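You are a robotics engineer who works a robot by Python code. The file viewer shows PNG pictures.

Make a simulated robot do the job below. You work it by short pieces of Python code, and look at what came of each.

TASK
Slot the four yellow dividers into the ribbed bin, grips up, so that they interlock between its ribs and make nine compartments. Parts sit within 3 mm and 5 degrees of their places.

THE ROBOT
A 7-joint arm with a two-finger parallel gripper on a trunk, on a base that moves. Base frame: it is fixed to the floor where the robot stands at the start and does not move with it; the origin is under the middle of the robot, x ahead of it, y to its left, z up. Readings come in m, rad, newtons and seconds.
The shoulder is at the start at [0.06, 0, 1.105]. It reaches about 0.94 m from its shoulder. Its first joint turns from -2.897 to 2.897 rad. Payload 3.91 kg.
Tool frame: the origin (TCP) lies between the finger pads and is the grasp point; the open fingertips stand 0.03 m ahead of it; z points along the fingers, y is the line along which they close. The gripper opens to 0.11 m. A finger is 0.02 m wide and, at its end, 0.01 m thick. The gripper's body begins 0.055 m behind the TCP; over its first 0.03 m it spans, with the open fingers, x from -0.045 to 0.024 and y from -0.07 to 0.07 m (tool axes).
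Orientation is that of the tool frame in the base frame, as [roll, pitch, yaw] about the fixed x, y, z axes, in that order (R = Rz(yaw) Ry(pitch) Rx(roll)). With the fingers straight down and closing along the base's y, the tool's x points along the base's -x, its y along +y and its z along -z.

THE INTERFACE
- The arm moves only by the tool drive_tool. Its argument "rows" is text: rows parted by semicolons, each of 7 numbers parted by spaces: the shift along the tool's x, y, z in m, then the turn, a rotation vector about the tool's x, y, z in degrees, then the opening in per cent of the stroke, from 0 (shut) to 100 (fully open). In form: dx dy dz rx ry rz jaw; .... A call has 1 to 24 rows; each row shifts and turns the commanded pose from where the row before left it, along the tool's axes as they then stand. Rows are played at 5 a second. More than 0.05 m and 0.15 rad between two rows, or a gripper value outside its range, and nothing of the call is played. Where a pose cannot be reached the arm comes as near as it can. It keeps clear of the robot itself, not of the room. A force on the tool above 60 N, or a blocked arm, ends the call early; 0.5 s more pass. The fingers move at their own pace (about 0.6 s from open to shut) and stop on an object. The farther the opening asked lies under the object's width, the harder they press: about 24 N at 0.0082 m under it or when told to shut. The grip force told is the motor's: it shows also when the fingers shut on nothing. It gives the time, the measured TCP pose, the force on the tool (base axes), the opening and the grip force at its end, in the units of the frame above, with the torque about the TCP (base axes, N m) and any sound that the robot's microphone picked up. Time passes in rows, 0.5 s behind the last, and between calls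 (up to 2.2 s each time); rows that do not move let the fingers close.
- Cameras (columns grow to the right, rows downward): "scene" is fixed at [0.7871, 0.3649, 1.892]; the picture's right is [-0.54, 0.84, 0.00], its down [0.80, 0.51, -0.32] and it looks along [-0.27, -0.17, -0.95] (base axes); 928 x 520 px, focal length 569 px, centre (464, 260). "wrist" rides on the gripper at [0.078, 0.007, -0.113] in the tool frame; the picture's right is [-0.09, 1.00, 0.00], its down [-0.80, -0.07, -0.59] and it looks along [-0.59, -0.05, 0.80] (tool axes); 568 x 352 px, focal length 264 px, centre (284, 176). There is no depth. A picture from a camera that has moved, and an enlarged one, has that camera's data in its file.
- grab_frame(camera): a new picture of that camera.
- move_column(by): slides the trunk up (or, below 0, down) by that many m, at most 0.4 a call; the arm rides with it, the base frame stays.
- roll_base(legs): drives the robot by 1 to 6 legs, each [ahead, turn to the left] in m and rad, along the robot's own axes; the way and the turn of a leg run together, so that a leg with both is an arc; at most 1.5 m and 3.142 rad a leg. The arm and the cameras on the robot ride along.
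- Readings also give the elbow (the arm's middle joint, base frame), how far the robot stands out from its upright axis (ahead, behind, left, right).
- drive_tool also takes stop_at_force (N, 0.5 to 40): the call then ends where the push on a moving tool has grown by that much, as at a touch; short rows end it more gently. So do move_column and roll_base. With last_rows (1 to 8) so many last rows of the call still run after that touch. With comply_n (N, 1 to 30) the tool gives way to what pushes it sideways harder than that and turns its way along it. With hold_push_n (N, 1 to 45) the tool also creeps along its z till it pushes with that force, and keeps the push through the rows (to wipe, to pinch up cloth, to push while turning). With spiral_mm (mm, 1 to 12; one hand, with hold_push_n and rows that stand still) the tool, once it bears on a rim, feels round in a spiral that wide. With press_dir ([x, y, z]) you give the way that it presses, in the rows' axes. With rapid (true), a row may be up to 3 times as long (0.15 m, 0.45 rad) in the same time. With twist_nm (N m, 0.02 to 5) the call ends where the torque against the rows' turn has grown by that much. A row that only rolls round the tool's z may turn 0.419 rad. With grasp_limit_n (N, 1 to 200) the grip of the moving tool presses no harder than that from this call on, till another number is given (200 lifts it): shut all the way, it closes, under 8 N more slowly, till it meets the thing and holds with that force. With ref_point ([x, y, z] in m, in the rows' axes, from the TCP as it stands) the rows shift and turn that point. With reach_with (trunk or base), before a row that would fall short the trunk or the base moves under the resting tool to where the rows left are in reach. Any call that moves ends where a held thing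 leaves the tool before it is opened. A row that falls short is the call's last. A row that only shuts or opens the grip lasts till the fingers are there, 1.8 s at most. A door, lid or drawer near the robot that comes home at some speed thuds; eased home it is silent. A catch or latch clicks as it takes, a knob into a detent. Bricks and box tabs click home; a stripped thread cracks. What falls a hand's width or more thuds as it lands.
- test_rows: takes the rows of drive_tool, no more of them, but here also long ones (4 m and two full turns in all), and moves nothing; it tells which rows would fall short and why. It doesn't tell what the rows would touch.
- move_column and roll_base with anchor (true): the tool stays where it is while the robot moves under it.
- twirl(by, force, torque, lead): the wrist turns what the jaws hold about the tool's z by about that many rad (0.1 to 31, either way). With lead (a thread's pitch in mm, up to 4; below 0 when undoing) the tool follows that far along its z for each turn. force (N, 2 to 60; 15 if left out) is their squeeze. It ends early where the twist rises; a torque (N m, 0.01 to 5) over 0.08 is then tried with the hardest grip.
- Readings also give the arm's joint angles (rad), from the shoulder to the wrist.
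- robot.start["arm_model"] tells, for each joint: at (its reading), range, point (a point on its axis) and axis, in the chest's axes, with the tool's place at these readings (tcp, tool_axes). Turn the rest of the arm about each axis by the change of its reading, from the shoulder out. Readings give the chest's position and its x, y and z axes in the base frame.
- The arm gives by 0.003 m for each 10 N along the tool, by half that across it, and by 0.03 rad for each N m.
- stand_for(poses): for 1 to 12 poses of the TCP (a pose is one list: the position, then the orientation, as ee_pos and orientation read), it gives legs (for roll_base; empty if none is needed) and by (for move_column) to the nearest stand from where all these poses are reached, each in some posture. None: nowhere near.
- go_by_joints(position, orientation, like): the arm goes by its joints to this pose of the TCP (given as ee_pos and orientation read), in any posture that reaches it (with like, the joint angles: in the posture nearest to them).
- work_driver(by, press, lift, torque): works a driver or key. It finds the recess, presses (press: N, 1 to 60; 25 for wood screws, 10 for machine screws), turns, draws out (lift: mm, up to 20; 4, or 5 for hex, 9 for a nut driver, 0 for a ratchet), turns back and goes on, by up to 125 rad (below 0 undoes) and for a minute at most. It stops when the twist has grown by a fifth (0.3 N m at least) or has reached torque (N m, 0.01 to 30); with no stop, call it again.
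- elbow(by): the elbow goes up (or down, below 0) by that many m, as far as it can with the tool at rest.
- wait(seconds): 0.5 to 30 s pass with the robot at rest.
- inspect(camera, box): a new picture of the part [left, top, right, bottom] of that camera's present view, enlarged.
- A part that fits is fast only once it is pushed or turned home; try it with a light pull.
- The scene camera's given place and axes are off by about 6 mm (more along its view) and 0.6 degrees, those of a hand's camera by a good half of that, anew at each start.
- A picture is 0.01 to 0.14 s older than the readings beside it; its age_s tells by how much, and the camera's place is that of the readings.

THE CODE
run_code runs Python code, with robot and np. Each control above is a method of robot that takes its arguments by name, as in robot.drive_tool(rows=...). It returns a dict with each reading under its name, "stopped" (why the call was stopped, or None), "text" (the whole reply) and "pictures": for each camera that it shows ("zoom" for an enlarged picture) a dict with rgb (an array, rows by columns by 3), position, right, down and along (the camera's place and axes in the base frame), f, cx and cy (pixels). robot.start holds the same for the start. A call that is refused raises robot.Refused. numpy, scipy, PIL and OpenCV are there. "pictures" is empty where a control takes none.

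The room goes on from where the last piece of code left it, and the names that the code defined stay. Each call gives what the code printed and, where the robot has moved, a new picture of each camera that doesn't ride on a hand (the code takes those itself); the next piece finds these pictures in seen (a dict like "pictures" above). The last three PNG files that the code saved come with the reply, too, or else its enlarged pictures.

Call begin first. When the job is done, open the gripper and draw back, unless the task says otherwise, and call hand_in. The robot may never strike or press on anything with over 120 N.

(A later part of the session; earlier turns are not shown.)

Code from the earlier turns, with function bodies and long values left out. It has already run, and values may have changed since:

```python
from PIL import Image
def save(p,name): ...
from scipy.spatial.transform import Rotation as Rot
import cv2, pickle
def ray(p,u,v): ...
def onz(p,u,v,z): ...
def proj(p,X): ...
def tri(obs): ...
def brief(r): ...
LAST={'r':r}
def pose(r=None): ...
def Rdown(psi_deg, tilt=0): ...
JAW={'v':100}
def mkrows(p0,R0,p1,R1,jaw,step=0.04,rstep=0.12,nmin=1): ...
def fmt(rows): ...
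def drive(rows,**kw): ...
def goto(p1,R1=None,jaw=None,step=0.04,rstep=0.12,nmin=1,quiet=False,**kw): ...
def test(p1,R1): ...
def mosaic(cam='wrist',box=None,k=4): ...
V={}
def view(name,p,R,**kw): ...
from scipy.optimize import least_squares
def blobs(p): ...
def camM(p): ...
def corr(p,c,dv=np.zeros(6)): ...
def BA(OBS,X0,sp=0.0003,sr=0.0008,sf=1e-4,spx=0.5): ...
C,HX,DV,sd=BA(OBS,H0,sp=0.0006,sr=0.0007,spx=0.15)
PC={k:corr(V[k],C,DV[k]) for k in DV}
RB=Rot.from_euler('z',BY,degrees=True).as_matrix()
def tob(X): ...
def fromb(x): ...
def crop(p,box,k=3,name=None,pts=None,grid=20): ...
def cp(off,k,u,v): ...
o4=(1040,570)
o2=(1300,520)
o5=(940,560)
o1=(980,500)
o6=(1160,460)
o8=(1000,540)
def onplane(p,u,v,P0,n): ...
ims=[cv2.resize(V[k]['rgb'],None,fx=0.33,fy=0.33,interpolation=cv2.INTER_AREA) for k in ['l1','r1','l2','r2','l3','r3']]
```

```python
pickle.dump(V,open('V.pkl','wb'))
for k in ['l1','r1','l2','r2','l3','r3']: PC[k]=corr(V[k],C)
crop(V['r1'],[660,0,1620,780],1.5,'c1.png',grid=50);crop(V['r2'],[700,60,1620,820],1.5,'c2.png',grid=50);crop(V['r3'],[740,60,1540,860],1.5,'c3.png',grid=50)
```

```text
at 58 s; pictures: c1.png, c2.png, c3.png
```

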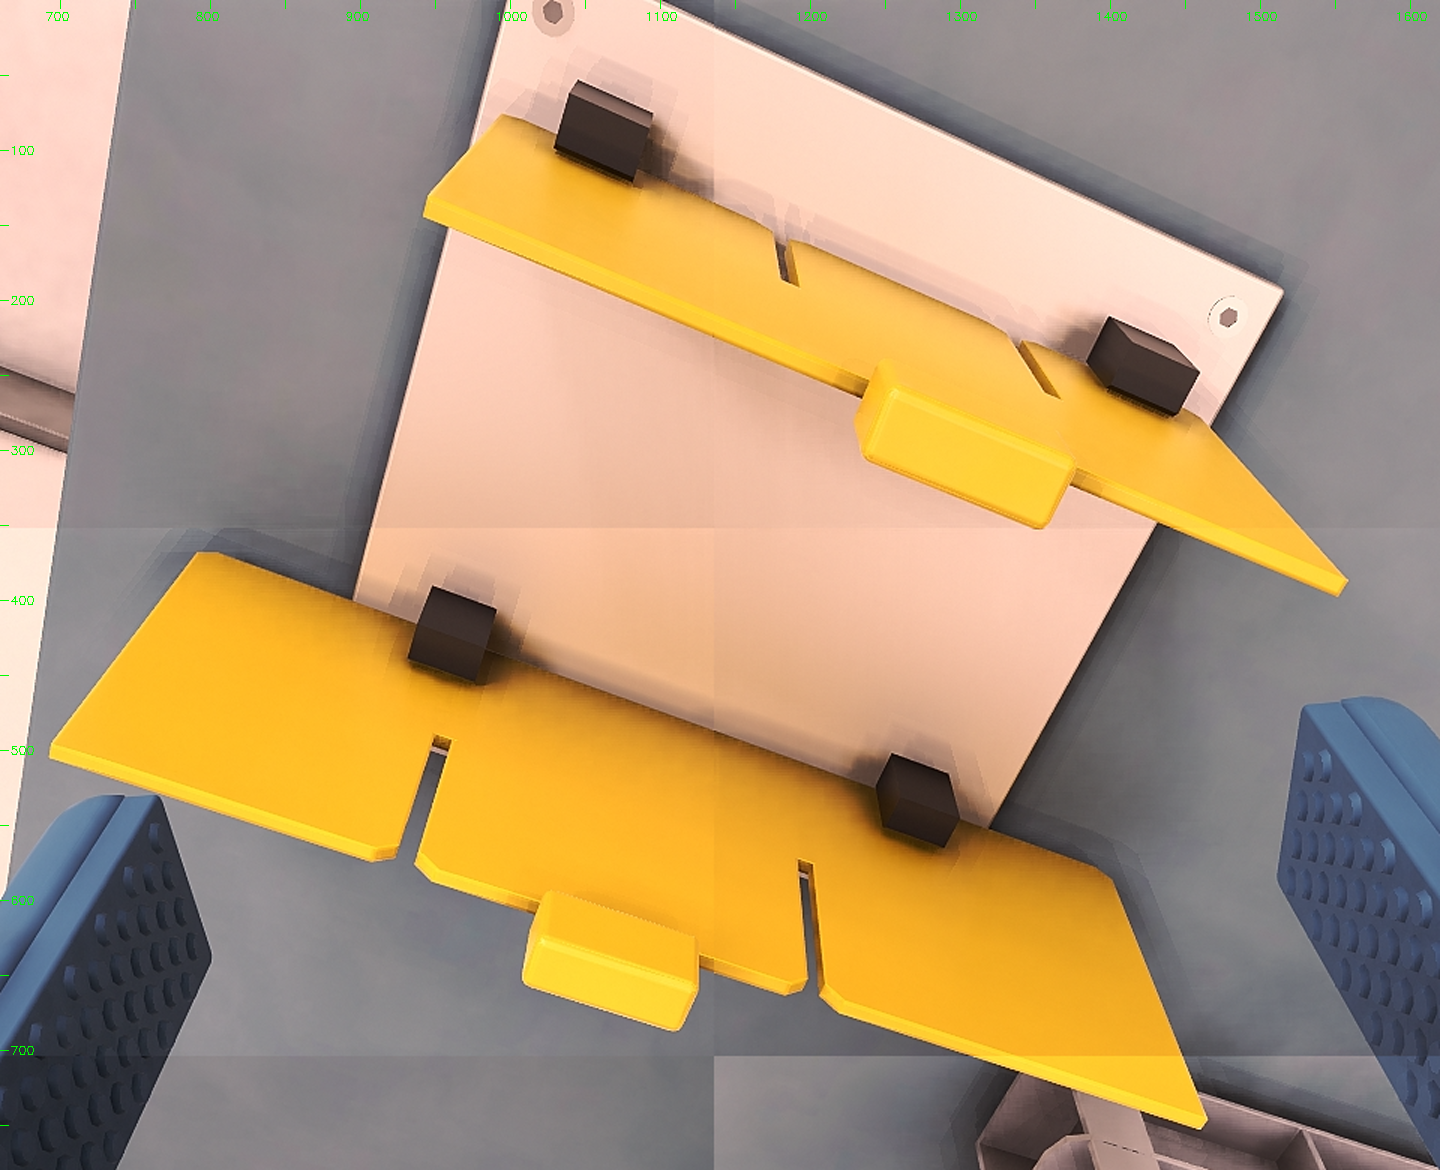

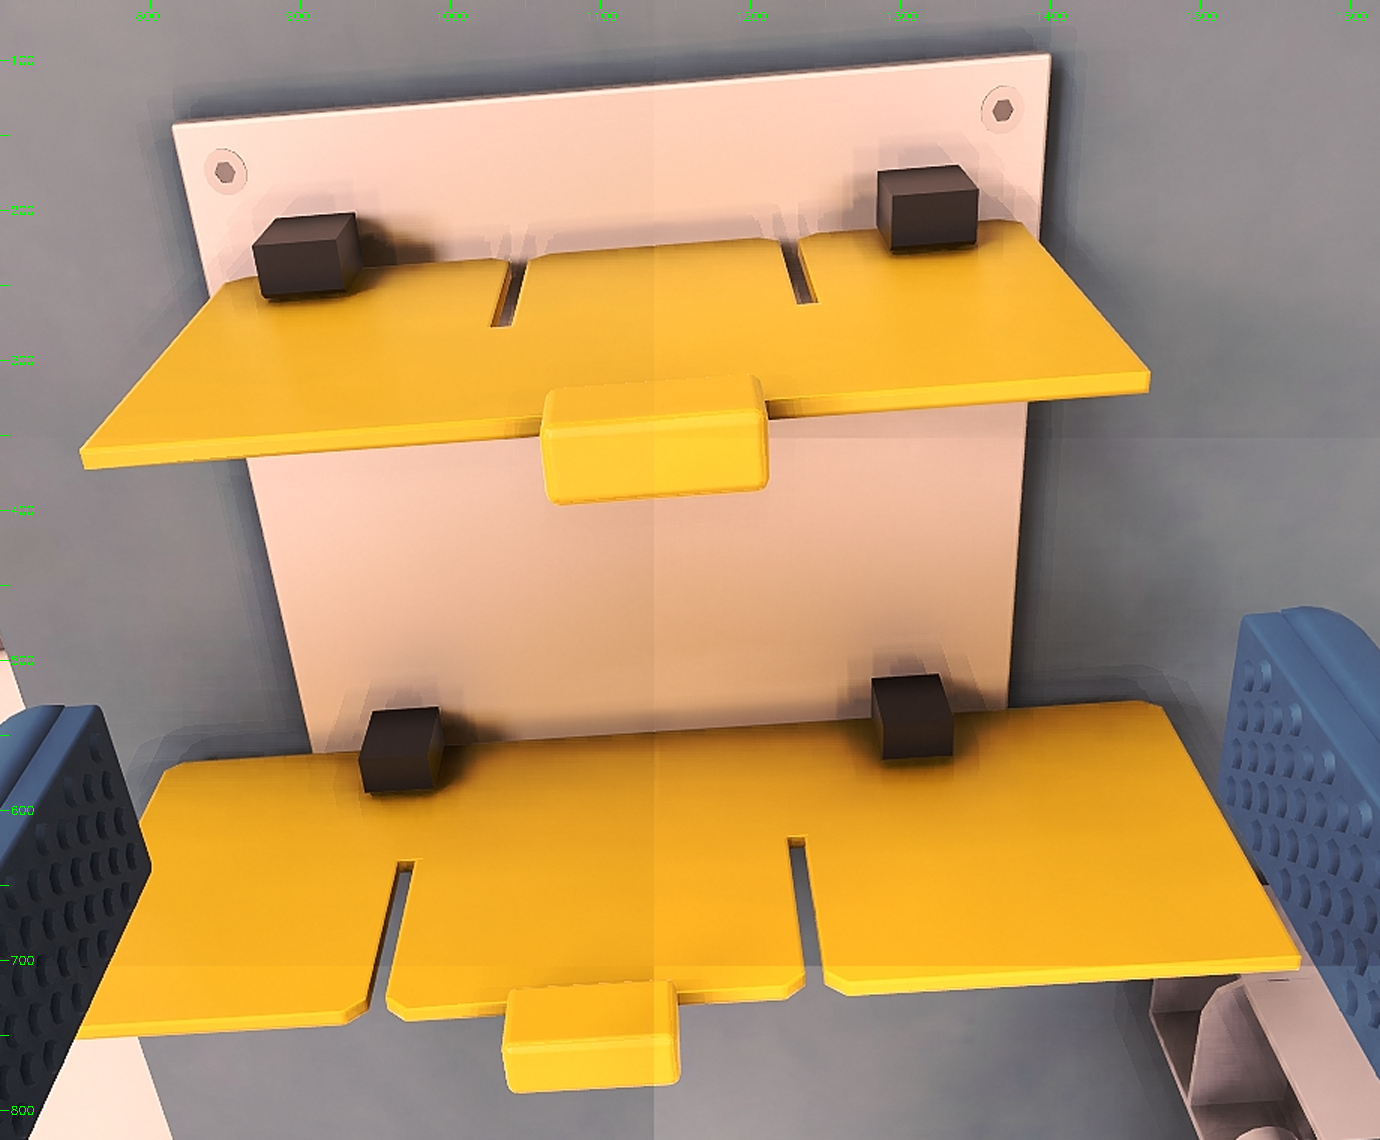

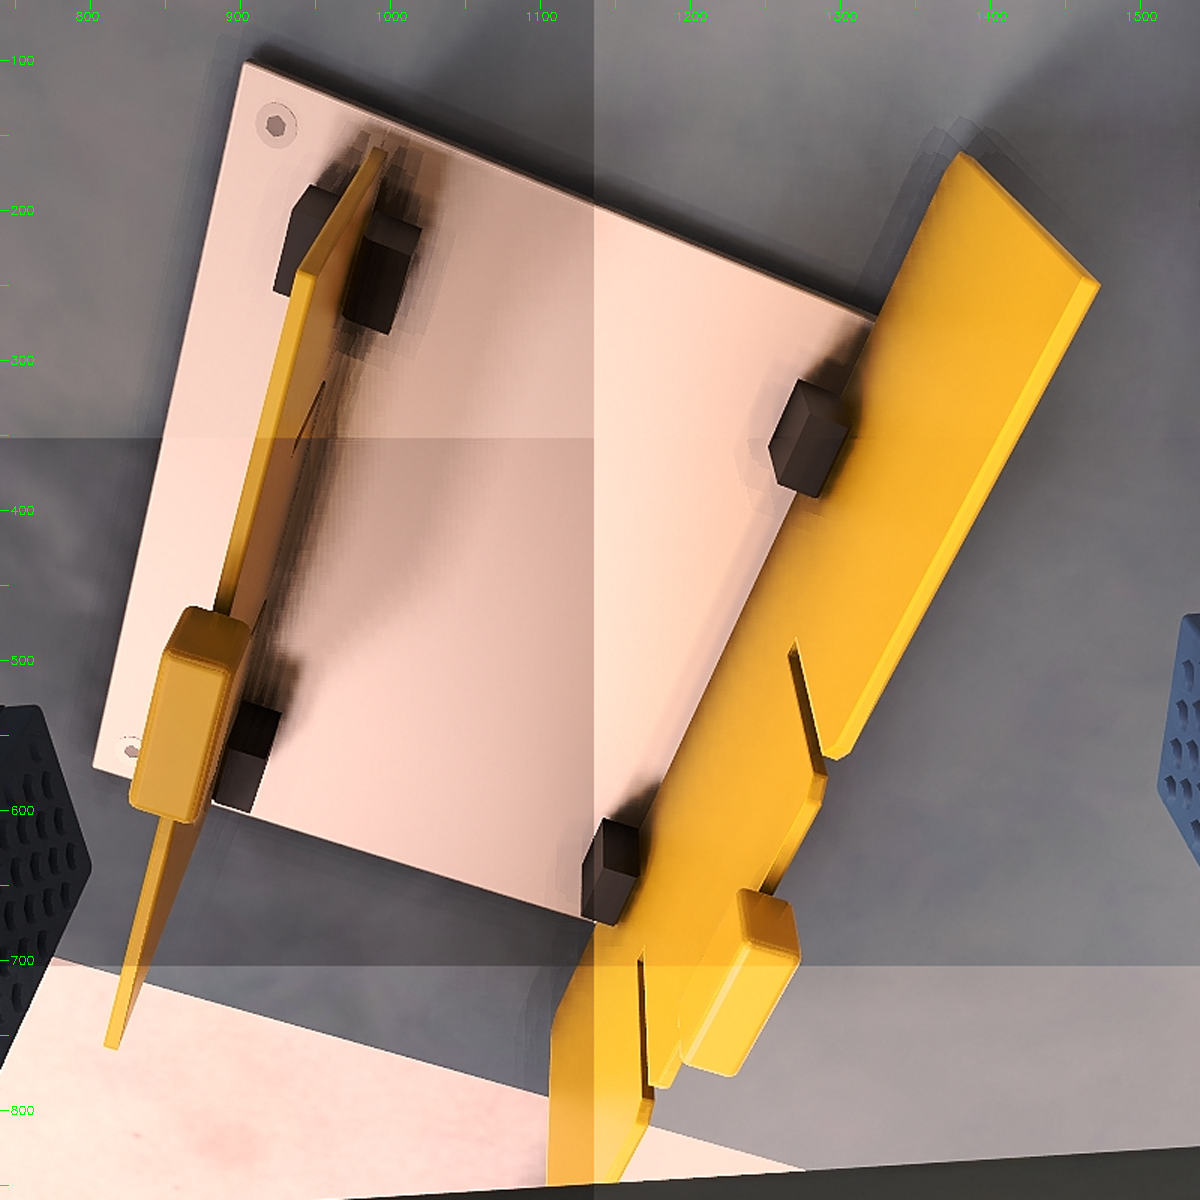

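```python
offs={'r1':(660,0),'r2':(700,60),'r3':(740,60)}
def T(n,k=1.5,**kw):
    X,e=tri([(PC[v],*cp(offs[v],k,*uv)) for v,uv in kw.items()]);print('%-22s'%n,np.round(X*1000,1),'bin',np.round(tob(X)*1000,1),[list(x) for x in e]);return X
RP={}
RP['s_top-n']=T('short top -y near',r1=(428,198),r2=(80,450),r3=(104,1046))
RP['s_top-f']=T('short top -y far',r1=(423,216),r2=(84,470),r3=(118,1050))
RP['s_top+n']=T('short top +y near',r1=(1348,580),r2=(1150,372),r3=(298,269))
RP['s_top+f']=T('short top +y far',r1=(1339,597),r2=(1149,392),r3=(317,275))
T('short notch1 end a',r1=(779,280),r2=(491,327));T('short notch1 end b',r1=(799,287),r2=(513,326))
T('short notch2 end a',r1=(1043,391),r2=(796,304));T('short notch2 end b',r1=(1061,399),r2=(819,303))
T('short bot chamf',r1=(1201,420),r2=(1021,222),r3=(373,147))
T('plate corner',r1=(1283,291),r2=(1050,55),r3=(245,63))
T('screw',r1=(1228,317),r2=(1002,110),r3=(276,126))
T('long top +y near',r1=(1207,1118),r2=(1300,957),r3=(1085,277))
T('long top +y far',r1=(1201,1130),r2=(1299,969),r3=(1101,286))
T('long notch1 end a',r1=(434,733),r2=(397,861));T('long notch1 end b',r1=(452,739),r2=(416,859),r3=(643,948))
T('long notch2 end a',r1=(797,858),r2=(787,837));T('long notch2 end b',r1=(814,864),r2=(806,836),r3=(797,638))
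T('long bot chamf',r1=(1112,877),r2=(1162,707),r3=(960,153))
T('long bot -y chamf',r1=(198,553),r2=(165,770))
T('short grip top +n',r1=(1073,459),r2=(766,426),r3=(163,651))
T('short grip top +f',r1=(1045,529),r2=(768,488),r3=(229,671))
T('short grip top -n',r1=(888,391),r2=(543,437),r3=(129,804))
T('short grip top -f',r1=(862,460),r2=(553,504),r3=(192,825))
T('long grip top +n',r1=(697,986),r2=(678,1034),r3=(745,931))
T('long grip top +f',r1=(681,1031),r2=(680,1084),r3=(801,957))
T('long grip top -f',r1=(522,982),r2=(511,1093),r3=(735,1078))
T('long grip bot +n',r1=(693,938),r2=(671,981),r3=(738,890))
crop(V['l1'],[880,0,1940,720],1.4,'c1.png',grid=50);crop(V['l2'],[720,80,1620,820],1.5,'c2.png',grid=50);crop(V['l3'],[800,60,1600,860],1.5,'c3.png',grid=50)
```

```text
short top -y near      [ 572.3 -148.9  893.5] bin [-263.6 -357.3  893.5] [[np.float64(-1.0), np.float64(1.4)], [np.float64(0.5), np.float64(-0.8)], [np.float64(-0.6), np.float64(-0.1)]]
short top -y far       [ 575.1 -148.9  893.4] bin [-260.8 -357.5  893.4] [[np.float64(-1.6), np.float64(2.5)], [np.float64(0.8), np.float64(-1.8)], [np.float64(-0.9), np.float64(-0.0)]]
short top +y near      [561.9  10.8 892.4] bin [-261.8 -197.3  892.4] [[np.float64(-1.4), np.float64(2.2)], [np.float64(1.1), np.float64(-3.0)], [np.float64(-0.2), np.float64(0.7)]]
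short top +y far       [564.8  11.2 892.5] bin [-258.8 -197.1  892.5] [[np.float64(-1.3), np.float64(1.8)], [np.float64(1.3), np.float64(-2.8)], [np.float64(0.0), np.float64(0.9)]]
short notch1 end a     [568.4 -91.1 841.6] bin [-263.1 -299.4  841.6] [[np.float64(0.0), np.float64(1.5)], [np.float64(-0.7), np.float64(-1.3)]]
short notch1 end b     [568.  -87.3 842.1] bin [-263.2 -295.6  842.1] [[np.float64(0.0), np.float64(2.2)], [np.float64(-1.0), np.float64(-2.0)]]
short notch2 end a     [564.5 -38.  843.1] bin [-262.9 -246.1  843.1] [[np.float64(-0.0), np.float64(1.9)], [np.float64(-0.8), np.float64(-1.8)]]
short notch2 end b     [564.4 -34.  842.7] bin [-262.7 -242.1  842.7] [[np.float64(-0.0), np.float64(2.1)], [np.float64(-1.0), np.float64(-2.1)]]
short bot chamf        [561.9  10.5 793.1] bin [-261.8 -197.6  793.1] [[np.float64(-0.8), np.float64(0.7)], [np.float64(1.1), np.float64(-1.5)], [np.float64(0.2), np.float64(0.8)]]
plate corner           [533.6  13.1 787.7] bin [-289.8 -192.8  787.7] [[np.float64(-0.8), np.float64(1.8)], [np.float64(0.4), np.float64(-2.4)], [np.float64(0.0), np.float64(0.4)]]
screw                  [542.7   5.1 788.6] bin [-281.4 -201.5  788.6] [[np.float64(-1.0), np.float64(1.5)], [np.float64(0.8), np.float64(-2.3)], [np.float64(0.1), np.float64(0.7)]]
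long top +y near       [669.5  58.5 891.9] bin [-150.9 -157.9  891.9] [[np.float64(-1.6), np.float64(2.3)], [np.float64(1.4), np.float64(-2.5)], [np.float64(-1.1), np.float64(0.5)]]
long top +y far        [672.   58.5 892.7] bin [-148.4 -158.   892.7] [[np.float64(-1.4), np.float64(1.6)], [np.float64(1.2), np.float64(-1.5)], [np.float64(-1.1), np.float64(-0.0)]]
long notch1 end a      [ 678.1 -118.9  843.5] bin [-155.8 -335.4  843.5] [[np.float64(0.2), np.float64(1.4)], [np.float64(-0.7), np.float64(-1.2)]]
long notch1 end b      [ 680.  -115.1  839.9] bin [-153.6 -331.8  839.9] [[np.float64(-1.0), np.float64(1.9)], [np.float64(0.2), np.float64(-1.0)], [np.float64(-0.9), np.float64(-0.5)]]
long notch2 end a      [672.9 -35.  843.3] bin [-154.6 -251.3  843.3] [[np.float64(0.2), np.float64(1.4)], [np.float64(-0.7), np.float64(-1.3)]]
long notch2 end b      [674.8 -30.1 839.7] bin [-152.3 -246.6  839.7] [[np.float64(-1.4), np.float64(2.0)], [np.float64(0.7), np.float64(-1.4)], [np.float64(-1.1), np.float64(-0.4)]]
long bot chamf         [669.   58.1 791.8] bin [-151.4 -158.3  791.8] [[np.float64(-1.2), np.float64(2.7)], [np.float64(0.2), np.float64(-2.3)], [np.float64(-1.1), np.float64(-0.3)]]
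long bot -y chamf      [ 681.9 -181.1  796.8] bin [-156.7 -397.7  796.8] [[np.float64(0.1), np.float64(0.7)], [np.float64(-0.3), np.float64(-0.5)]]
short grip top +n      [561.9 -47.6 911.8] bin [-266.2 -255.5  911.8] [[np.float64(0.6), np.float64(6.9)], [np.float64(-2.4), np.float64(-9.0)], [np.float64(1.6), np.float64(2.0)]]
short grip top +f      [572.  -46.5 911.6] bin [-256.1 -255.1  911.6] [[np.float64(-0.6), np.float64(2.5)], [np.float64(-0.2), np.float64(-2.7)], [np.float64(-0.2), np.float64(0.3)]]
short grip top -n      [564.2 -77.9 911.6] bin [-266.2 -285.9  911.6] [[np.float64(0.6), np.float64(2.0)], [np.float64(-0.3), np.float64(-4.4)], [np.float64(1.7), np.float64(1.9)]]
short grip top -f      [574.5 -77.  911.7] bin [-255.9 -285.8  911.7] [[np.float64(-0.4), np.float64(1.4)], [np.float64(-0.4), np.float64(-0.7)], [np.float64(-0.5), np.float64(-0.4)]]
long grip top +n       [672.8 -59.  909.4] bin [-156.5 -275.3  909.4] [[np.float64(0.5), np.float64(1.3)], [np.float64(-0.4), np.float64(-2.5)], [np.float64(0.8), np.float64(1.3)]]
long grip top +f       [683.  -58.4 911.5] bin [-146.3 -275.5  911.5] [[np.float64(-1.8), np.float64(3.2)], [np.float64(0.7), np.float64(-2.1)], [np.float64(-1.6), np.float64(-0.7)]]
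long grip top -f       [685.8 -89.7 910.7] bin [-145.9 -306.8  910.7] [[np.float64(-1.7), np.float64(3.3)], [np.float64(0.4), np.float64(-1.7)], [np.float64(-1.7), np.float64(-1.2)]]
long grip bot +n       [672.8 -60.2 893.8] bin [-156.6 -276.5  893.8] [[np.float64(-0.1), np.float64(2.1)], [np.float64(-0.6), np.float64(-1.8)], [np.float64(-0.3), np.float64(-0.1)]]
at 58 s; pictures: c1.png, c2.png, c3.png
```

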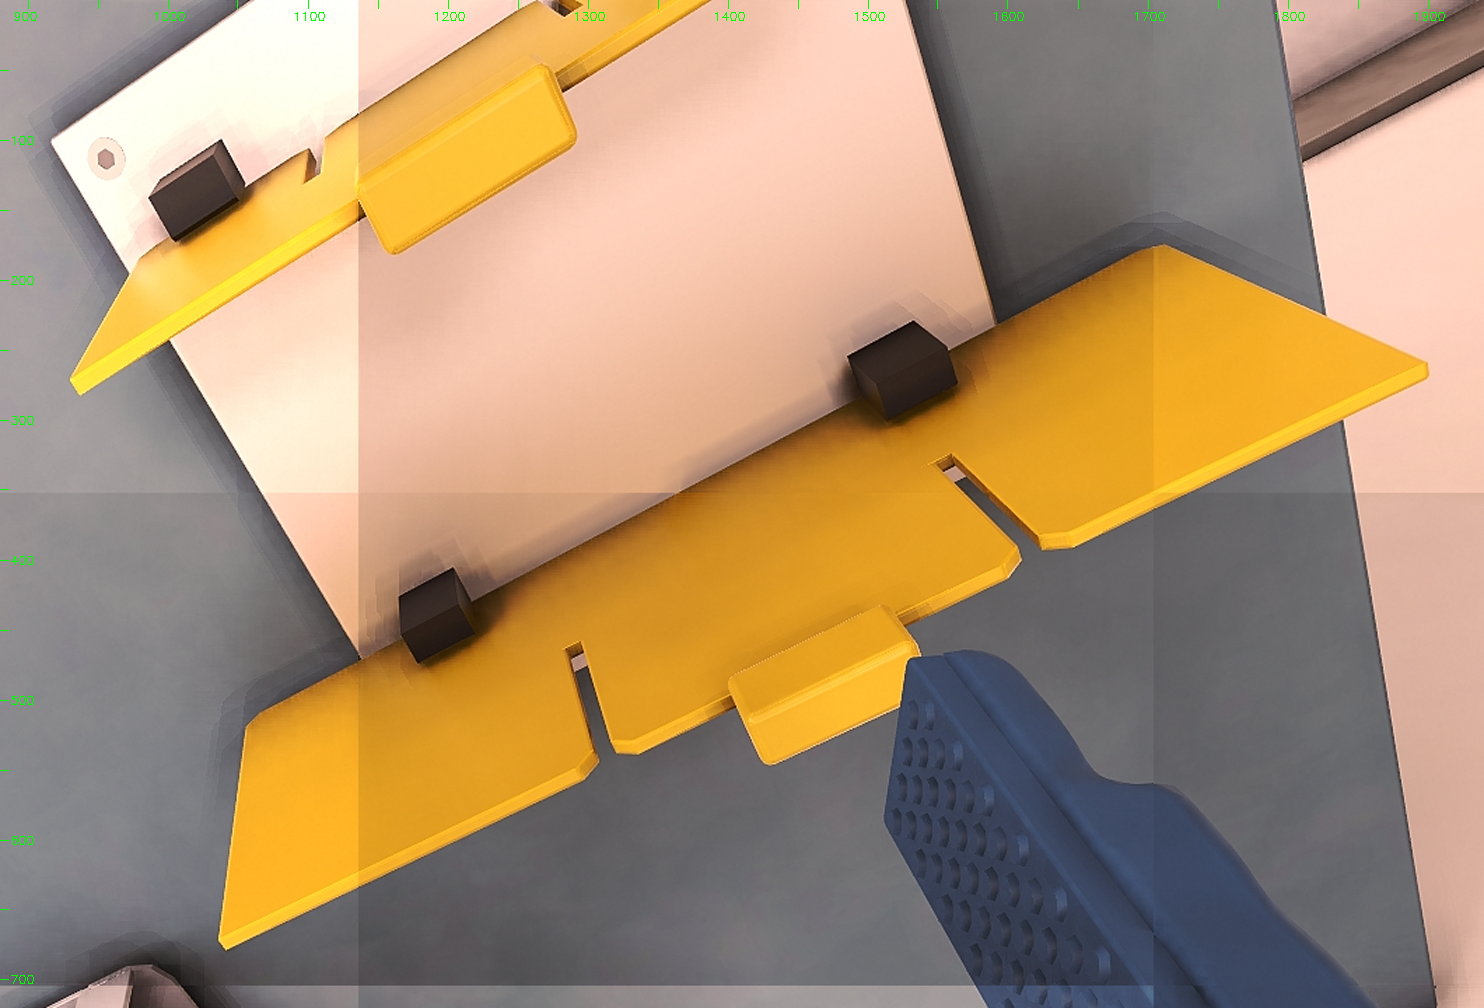

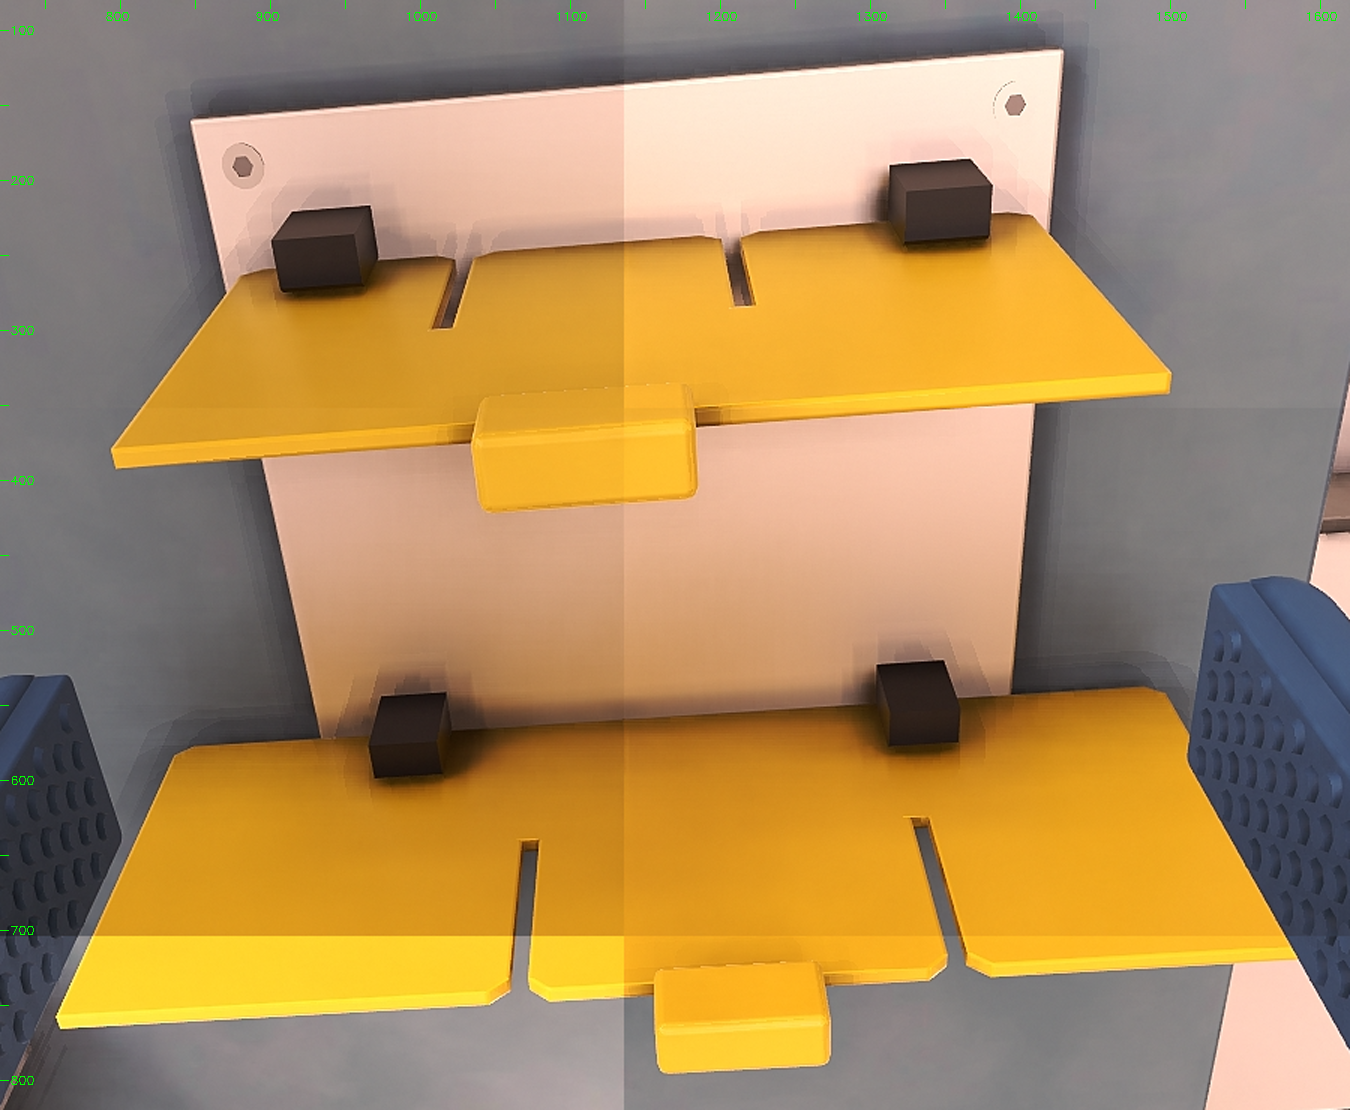

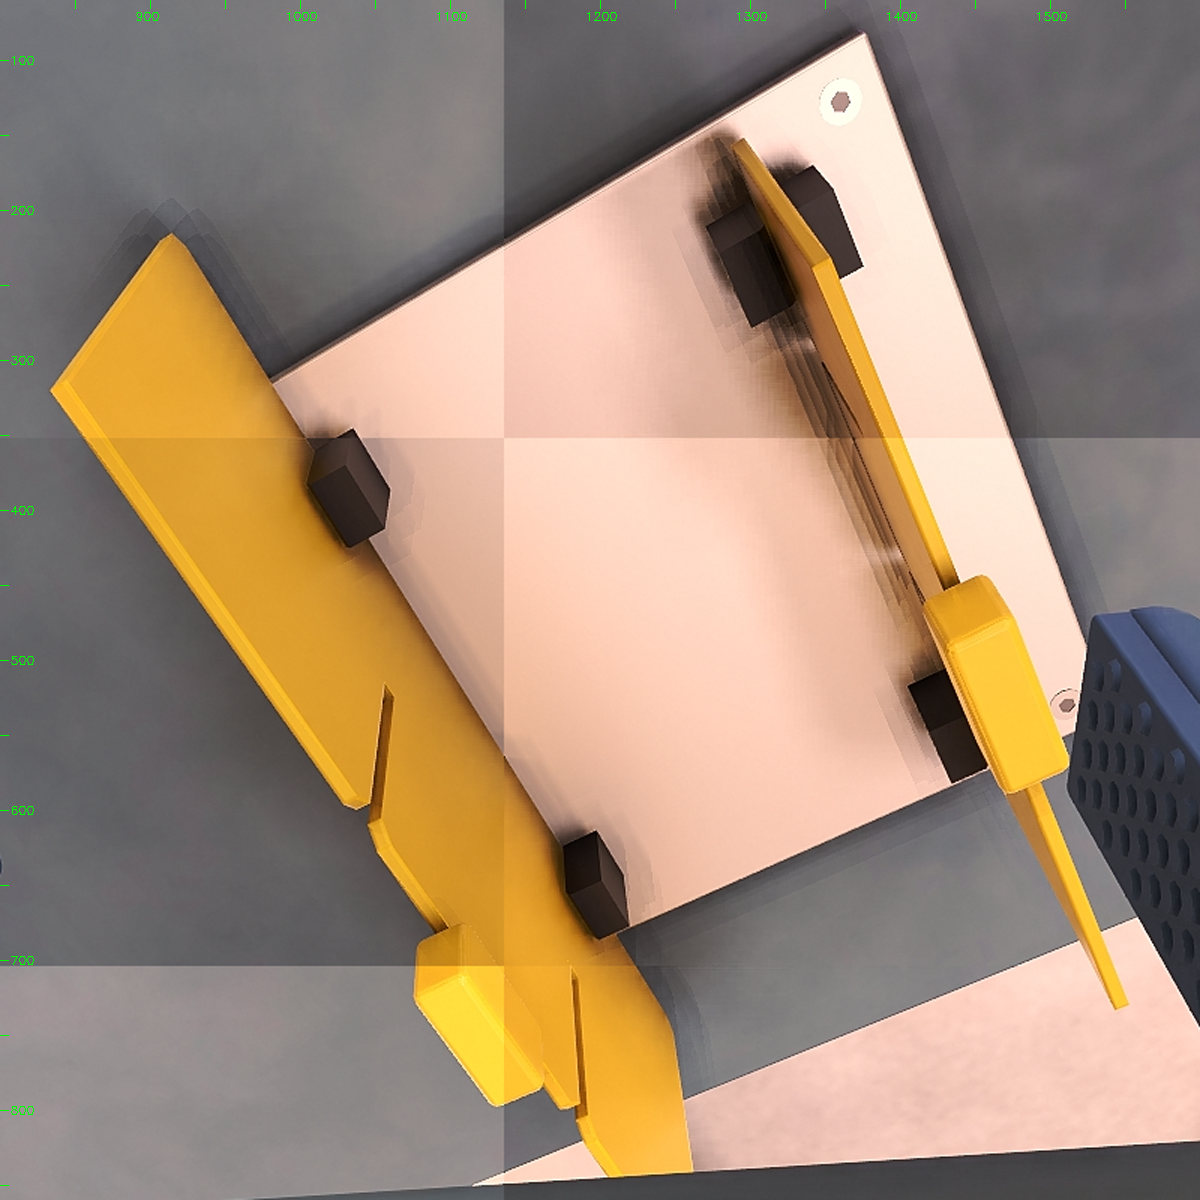

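```python
offs.update({'l1':(880,0),'l2':(720,80),'l3':(800,60)})
KK={'l1':1.4}
def T(n,**kw):
    X,e=tri([(PC[v],*cp(offs[v],KK.get(v,1.5),*uv)) for v,uv in kw.items()]);print('%-22s'%n,np.round(X*1000,1),'bin',np.round(tob(X)*1000,1),np.abs(e).max());return X
T('short top -y near',l1=(70,379),l2=(112,448),l3=(831,259))
T('short top -y far',l1=(79,395),l2=(116,469),l3=(813,267))
T('short top +y near',l2=(1171,372),l3=(1129,1004))
T('short top +y far',l2=(1170,393),l3=(1115,1009))
T('short notch1 end a',l1=(303,184),l2=(431,329));T('short notch1 end b',l1=(321,174),l2=(454,328))
T('short notch2 end a',l1=(564,17),l2=(733,306));T('short notch2 end b',l1=(582,7),l2=(756,305))
T('plate corner',l1=(51,139),l2=(191,121),l3=(864,34))
T('long top -y near',l1=(219,937),l2=(57,1015),l3=(67,381))
T('long top -y far',l1=(225,950),l2=(60,1029),l3=(51,390))
T('long top +y near',l1=(1427,362),l2=(1330,947))
T('long notch1 end a',l1=(564,650),l2=(520,840),l3=(385,684));T('long notch1 end b',l1=(582,642),l2=(538,839))
T('long notch2 end a',l1=(931,463),l2=(906,817),l3=(570,962));T('long notch2 end b',l1=(953,453),l2=(929,816))
T('long grip top -n',l1=(747,722),l2=(655,1022),l3=(468,973))
T('long grip top -f',l1=(768,766),l2=(659,1074),l3=(414,1000))
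T('long grip top +f',l2=(830,1064),l3=(496,1107))
T('short grip top -f',l1=(392,256),l2=(482,513),l3=(946,644))
T('short grip top +f',l1=(578,141),l2=(696,496),l3=(1009,795))
```

```text
short top -y near      [528.6 460.4 892.4] bin [-260.8  253.5  892.4] 3.5
short top -y far       [531.6 460.4 892.6] bin [-257.9  253.3  892.6] 3.1
short top +y near      [518.3 619.6 892.9] bin [-259.1  413.1  892.9] 0.7
short top +y far       [521.2 620.  892.8] bin [-256.1  413.3  892.8] 0.1
short notch1 end a     [524.7 504.9 845.5] bin [-261.4  298.2  845.5] 2.7
short notch1 end b     [524.8 508.7 844.4] bin [-260.9  302.   844.4] 2.2
short notch2 end a     [521.5 557.9 844.1] bin [-260.5  351.3  844.1] 3.0
short notch2 end b     [521.7 561.7 842.7] bin [-260.   355.1  842.7] 1.7
plate corner           [500.9 454.  787. ] bin [-289.   249.3  787. ] 3.6
long top -y near       [641.  427.1 892.1] bin [-151.3  211.8  892.1] 3.2
long top -y far        [643.9 427.1 893. ] bin [-148.4  211.6  893. ] 2.6
long top +y near       [622.8 667.5 896.4] bin [-151.2  452.9  896.4] 6.8
long notch1 end a      [635.  515.3 840.5] bin [-150.6  300.2  840.5] 2.3
long notch1 end b      [633.1 519.5 843.2] bin [-152.2  304.6  843.2] 2.8
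long notch2 end a      [629.6 599.5 839.5] bin [-149.5  384.6  839.5] 2.9
long notch2 end b      [626.5 603.2 845. ] bin [-152.4  388.5  845. ] 2.0
long grip top -n       [628.9 544.1 910.7] bin [-154.4  329.4  910.7] 3.9
long grip top -f       [640.  544.9 911.5] bin [-143.4  329.3  911.5] 3.9
long grip top +f       [638.  575.4 911.5] bin [-143.   359.9  911.5] 0.2
short grip top -f      [531.8 518.3 910.3] bin [-253.2  311.   910.3] 4.2
short grip top +f      [529.6 549.2 911.1] bin [-253.1  342.   911.1] 3.1
at 58 s; pictures: none, as the robot has not moved
```

```python
def ppose():
    q=corr(robot.grab_frame(camera='wrist')['pictures']['wrist'],C); return q['tcp'],q['R']
def goto(p1,R1=None,jaw=None,step=0.04,rstep=0.12,nmin=1,settle=2,quiet=False,**kw):
    p0,R0=ppose()
    if R1 is None: R1=R0
    if jaw is None: jaw=JAW['v']
    JAW['v']=jaw
    rows=mkrows(p0,R0,np.array(p1,float),R1,jaw,step,rstep,nmin)+[[0]*6+[jaw]]*settle
    r=drive(rows,**kw)
    p,R=ppose()
    if not quiet: print('at',p,'err mm',np.round((p-p1)*1000,1),'rot err deg',np.round(np.degrees(Rot.from_matrix(R@R1.T).as_rotvec()),2),'read',r['ee_pos'],'F',r['contact_force'],'w',r['gripper_width'],'j',r['joint angles'])
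    return r
def snap(name,box=None,k=4):
    LAST['r']=robot.wait(seconds=0.6)
    V[name]=mosaic(box=box,k=k); PC[name]=corr(V[name],C); return PC[name]
g=fromb([-0.1515,-0.2907,0.985]);print(g)
goto(g,Rdown(-86.5),jaw=36)
p=snap('g1',box=[142,0,426,264]);crop(p,[0,0,1136,1056],1.2,'c1.png',grid=50)
```

```text
[ 0.679 -0.074  0.985]
at [ 0.6779 -0.073   0.9848] err mm [-1.1  1.  -0.2] rot err deg [ 0.17 -0.11 -0.07] read [0.6778, -0.0731, 0.9848] F [-0.7, 0.1, 0.2] w 0.0399 j [0.201, 0.709, -0.532, 1.625, 0.429, 0.927, 0.702]
at 60 s; pictures: scene, c1.png
```

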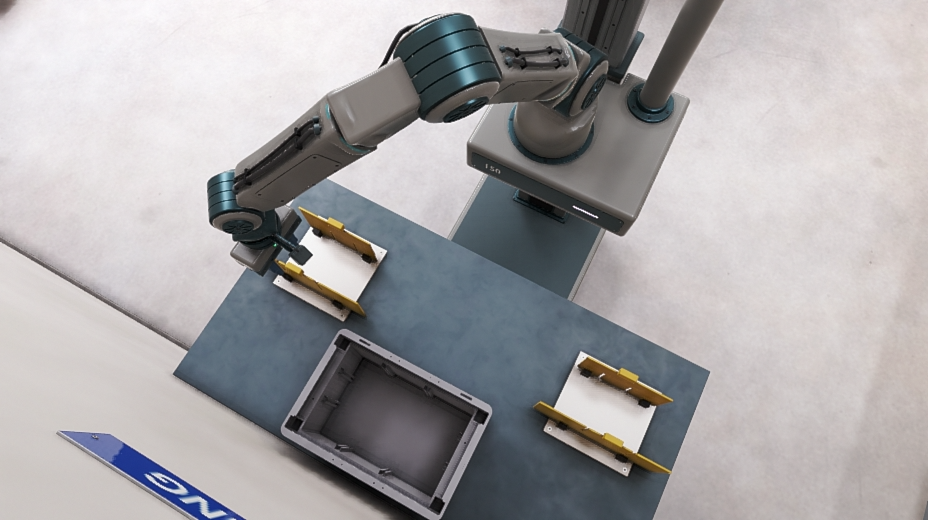

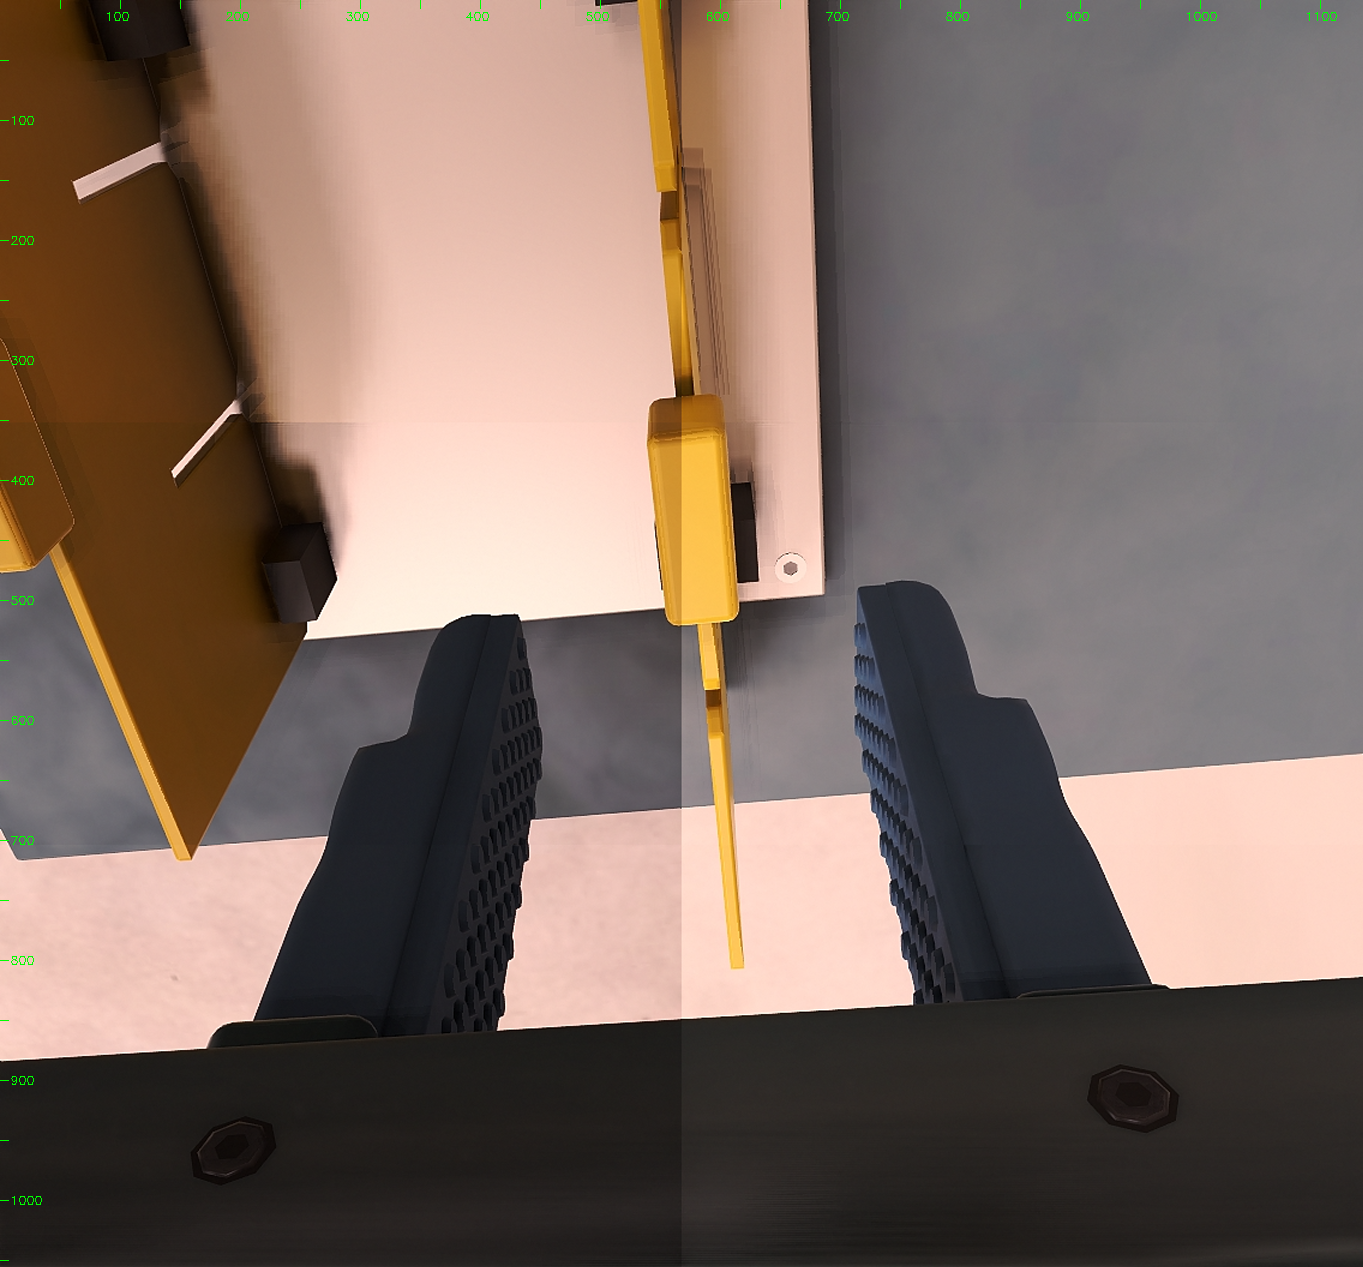

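```python
def intool(p):
    q=dict(p);R=p['R'];q.update(position=R.T@(p['position']-p['tcp']),right=R.T@p['right'],down=R.T@p['down'],along=R.T@p['along']);return q
pa=intool(PC['b1']);pb=intool(PC['g1'])
def res(x):
    X,y0,dy,Z=x
    return np.concatenate([proj(pa,[X,y0-0.05505-dy,Z])-[768,533],proj(pa,[X,y0+0.05505+dy,Z])-[1528,472],proj(pb,[X,y0-0.01995-dy,Z])-np.array([518,615])/1.2,proj(pb,[X,y0+0.01995+dy,Z])-np.array([858,587])/1.2])
s=least_squares(res,[0.01,0,0,0.03]);print(s.x*1000,s.fun)
def res(x):
    X,y0,dy,Z=x
    return np.concatenate([proj(pa,[X,y0-0.05505-dy,Z])-[801,637],proj(pa,[X,y0+0.05505+dy,Z])-[1513,583],proj(pb,[X,y0-0.01995-dy,Z])-np.array([541,745])/1.2,proj(pb,[X,y0+0.01995+dy,Z])-np.array([856,716])/1.2])
s=least_squares(res,[-0.01,0,0,0.03]);print(s.x*1000,s.fun)
p=PC['g1']
for n,uv,z in [('far end L',(731,968),0.8925),('far end R',(744,967),0.8925),('near L',(638,0),0.8925),('near R',(660,0),0.8925),('n1',(655,163),0.8925),('n1',(673,161),0.8925),('grip far L',(668,624),0.9112),('grip far R',(739,618),0.9112),('grip near L',(649,436),0.9112),('grip near R',(725,430),0.9112),('short end',(178,859),0.8925),('short end',(192,859),0.8925)]:
    X=onz(p,uv[0]/1.2,uv[1]/1.2,z);print(n,np.round(1000*X,1),'bin',np.round(1000*tob(X),1),'tool',np.round(1000*p['R'].T@(X-p['tcp']),1))
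```

```text
[ 9.3163  0.7636  0.9308 28.7107] [ 0.0537  0.5527 -0.2249 -2.7334  0.1155  1.4443  0.0617  0.8071]
[-8.4251  0.6356  0.5953 27.3895] [-0.5328  0.2554 -0.6671 -1.9477  0.4727 -0.8557  0.7282  2.566 ]
far end L [ 684.5 -181.4  892.5] bin [-154.2 -398.2  892.5] tool [-109.1   -0.    92.2]
far end R [ 687.3 -181.2  892.5] bin [-151.3 -398.2  892.5] tool [-109.     2.8   92.2]
near L [673.3  -5.  892.5] bin [-151.9 -221.5  892.5] tool [67.7 -0.4 92.6]
near R [676.3  -5.1 892.5] bin [-149.  -221.8  892.5] tool [67.4  2.6 92.6]
n1 [674.7 -24.7 892.5] bin [-152.  -241.2  892.5] tool [47.9 -0.2 92.5]
n1 [677.4 -24.5 892.5] bin [-149.4 -241.3  892.5] tool [47.9  2.4 92.5]
grip far L [674.3 -88.8 911.2] bin [-157.3 -305.1  911.2] tool [-16.   -4.4  73.7]
grip far R [685.9 -88.1 911.2] bin [-145.7 -305.3  911.2] tool [-16.    7.1  73.7]
grip near L [672.7 -58.  911.2] bin [-156.6 -274.3  911.2] tool [14.9 -4.2 73.8]
grip near R [684.  -57.4 911.2] bin [-145.3 -274.6  911.2] tool [14.7  7.1 73.8]
short end [ 572.1 -147.8  892.5] bin [-263.7 -356.2  892.5] tool [ -68.7 -110.1   92. ]
short end [ 574.9 -147.9  892.5] bin [-260.9 -356.5  892.5] tool [ -69.  -107.3   92. ]
at 60 s; pictures: none, as the robot has not moved
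```

```python
def rel(d=(0,0,0),rv=(0,0,0),jaw=None,step=0.02,settle=2,**kw):
    if jaw is None: jaw=JAW['v']
    JAW['v']=jaw
    rows=mkrows(np.zeros(3),np.eye(3),np.array(d,float),Rot.from_rotvec(np.radians(rv)).as_matrix(),jaw,step)+[[0]*6+[jaw]]*settle
    r=drive(rows,**kw);brief(r);return r
# level the tool exactly and go down vertically
p0,R0=PC['g1']['tcp'],PC['g1']['R']
tgt=p0+R0@[-0.0009,0.0005,0];tgt[2]=0.906
Rt=Rdown(-86.55)
r=drive(mkrows(p0,R0,tgt,Rt,36,step=0.016)+[[0]*6+[36]]*2,stop_at_force=8);brief(r)
p=snap('g2',box=[142,0,426,264]);crop(p,[0,0,1136,1056],1.2,'c1.png',grid=50);print(p['tcp'],tgt,np.degrees(Rot.from_matrix(p['R']@Rt.T).as_rotvec()))
```

```text
t 63.6 stop None pos [0.6777, -0.0738, 0.9022] ori [3.139, -0.003, 1.635] F [-0.5, -0.6, 0.1] T [-0.01, -0.01, 0.0] w 0.0399 g 0.0
[ 0.6775 -0.0742  0.9035] [ 0.6782 -0.0736  0.906 ] [ 0.1315 -0.0992  0.1046]
at 64 s; pictures: scene, c1.png
```

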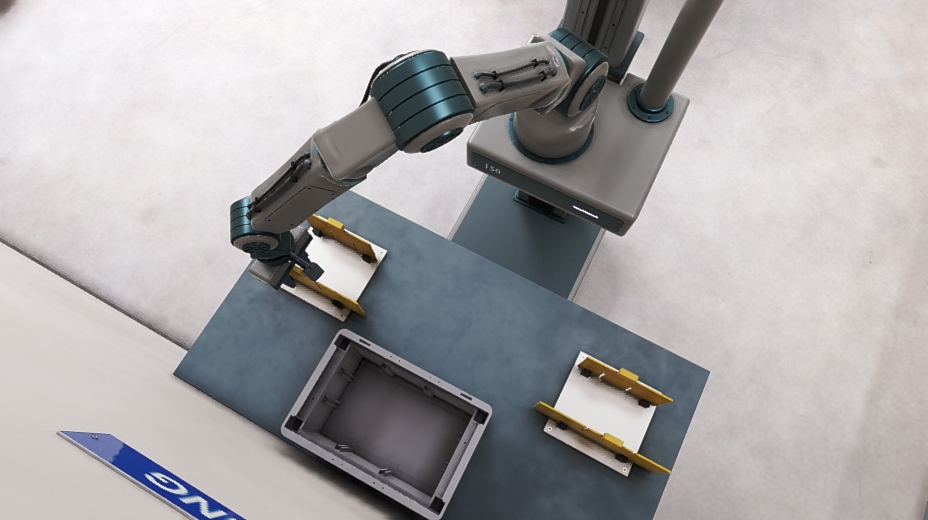

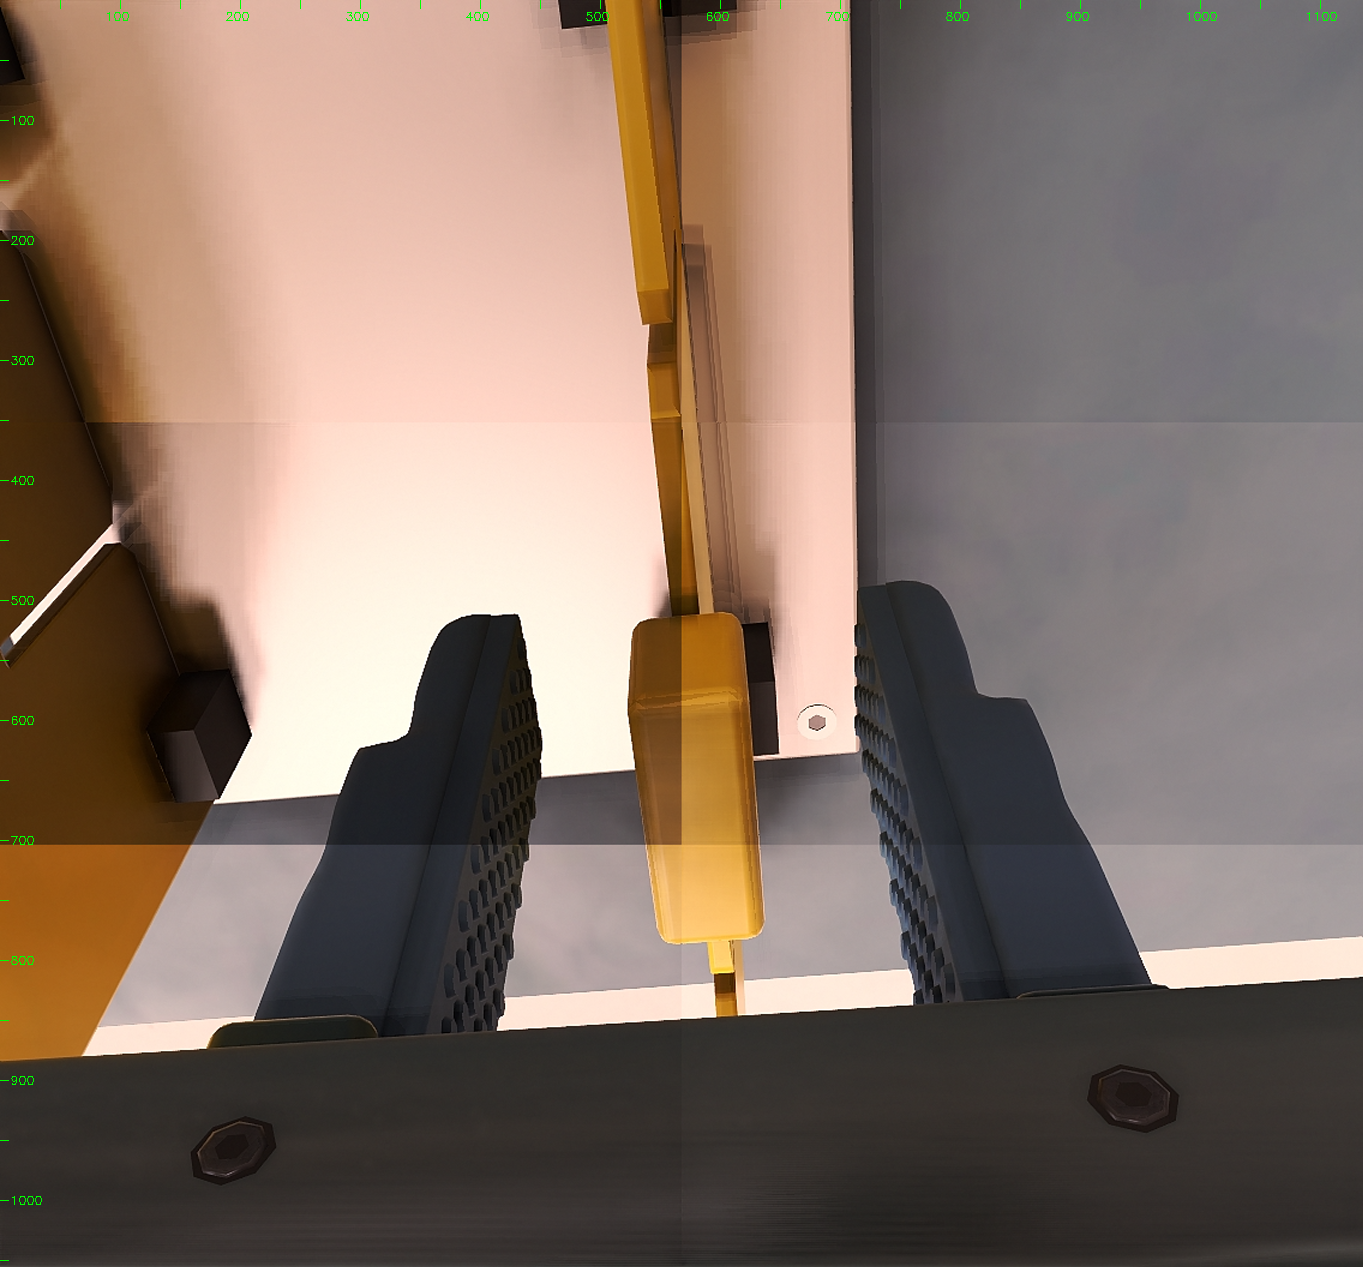

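```python
r=rel(jaw=14,settle=3)
r=rel(jaw=0,settle=4)
p=snap('g3',box=[142,0,426,264]);print(p['tcp'])
r=rel([0,0,-0.03],step=0.005,stop_at_force=12);print(r['text'])
p=snap('g4',box=[142,0,426,264]);print(p['tcp'])
Image.fromarray(np.hstack([crop(PC[k],[380,0,800,900],1.5,grid=50) for k in ('g3','g4')])).save('c1.png')
```

```text
t 65.3 stop None pos [0.6778, -0.0738, 0.9021] ori [3.139, -0.003, 1.635] F [0.6, -0.6, -0.5] T [0.02, 0.02, -0.01] w 0.0156 g 0.0
t 66.7 stop None pos [0.6779, -0.0738, 0.9021] ori [3.139, -0.003, 1.635] F [0.0, 0.5, 0.9] T [0.03, 0.01, 0.0] w 0.0113 g 23.8
[ 0.6776 -0.0742  0.9034]
t 69.1 stop None pos [0.6791, -0.0738, 0.9327] ori [3.139, -0.003, 1.635] F [-0.1, 0.1, -0.8] T [0.01, 0.01, -0.02] w 0.0113 g 23.8
time_s: 69.1
ee_pos: [0.6791, -0.0738, 0.9327]
orientation: [3.139, -0.003, 1.635]
contact_force: [-0.1, 0.1, -0.8]
mean force: [0.01, -0.02, -0.61]
ft_torque: [0.01, 0.01, -0.02]
gripper_width: 0.0113
grasp_force: 23.8
joint angles: [0.232, 0.787, -0.487, 1.644, 0.469, 0.829, 0.67]
elbow: [0.4764, 0.1243, 1.3479]
joints allow a turn about the tool's z of: [2.793, -4.712]
trunk travel left (down, up): [-0.55, 0.06]
robot x, y, heading: [0.1325, 0.1767, 0.083]
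stands out: [0.583, 0.25, 0.258, 0.357]
chest position: [0.1317, 0.1793, 1.1062]
chest axes: [[0.9965, 0.083, -0.0001], [-0.083, 0.9965, 0.0001], [0.0001, 0.0, 1.0]]
[ 0.6786 -0.0726  0.9343]
at 70 s; pictures: scene, c1.png
```

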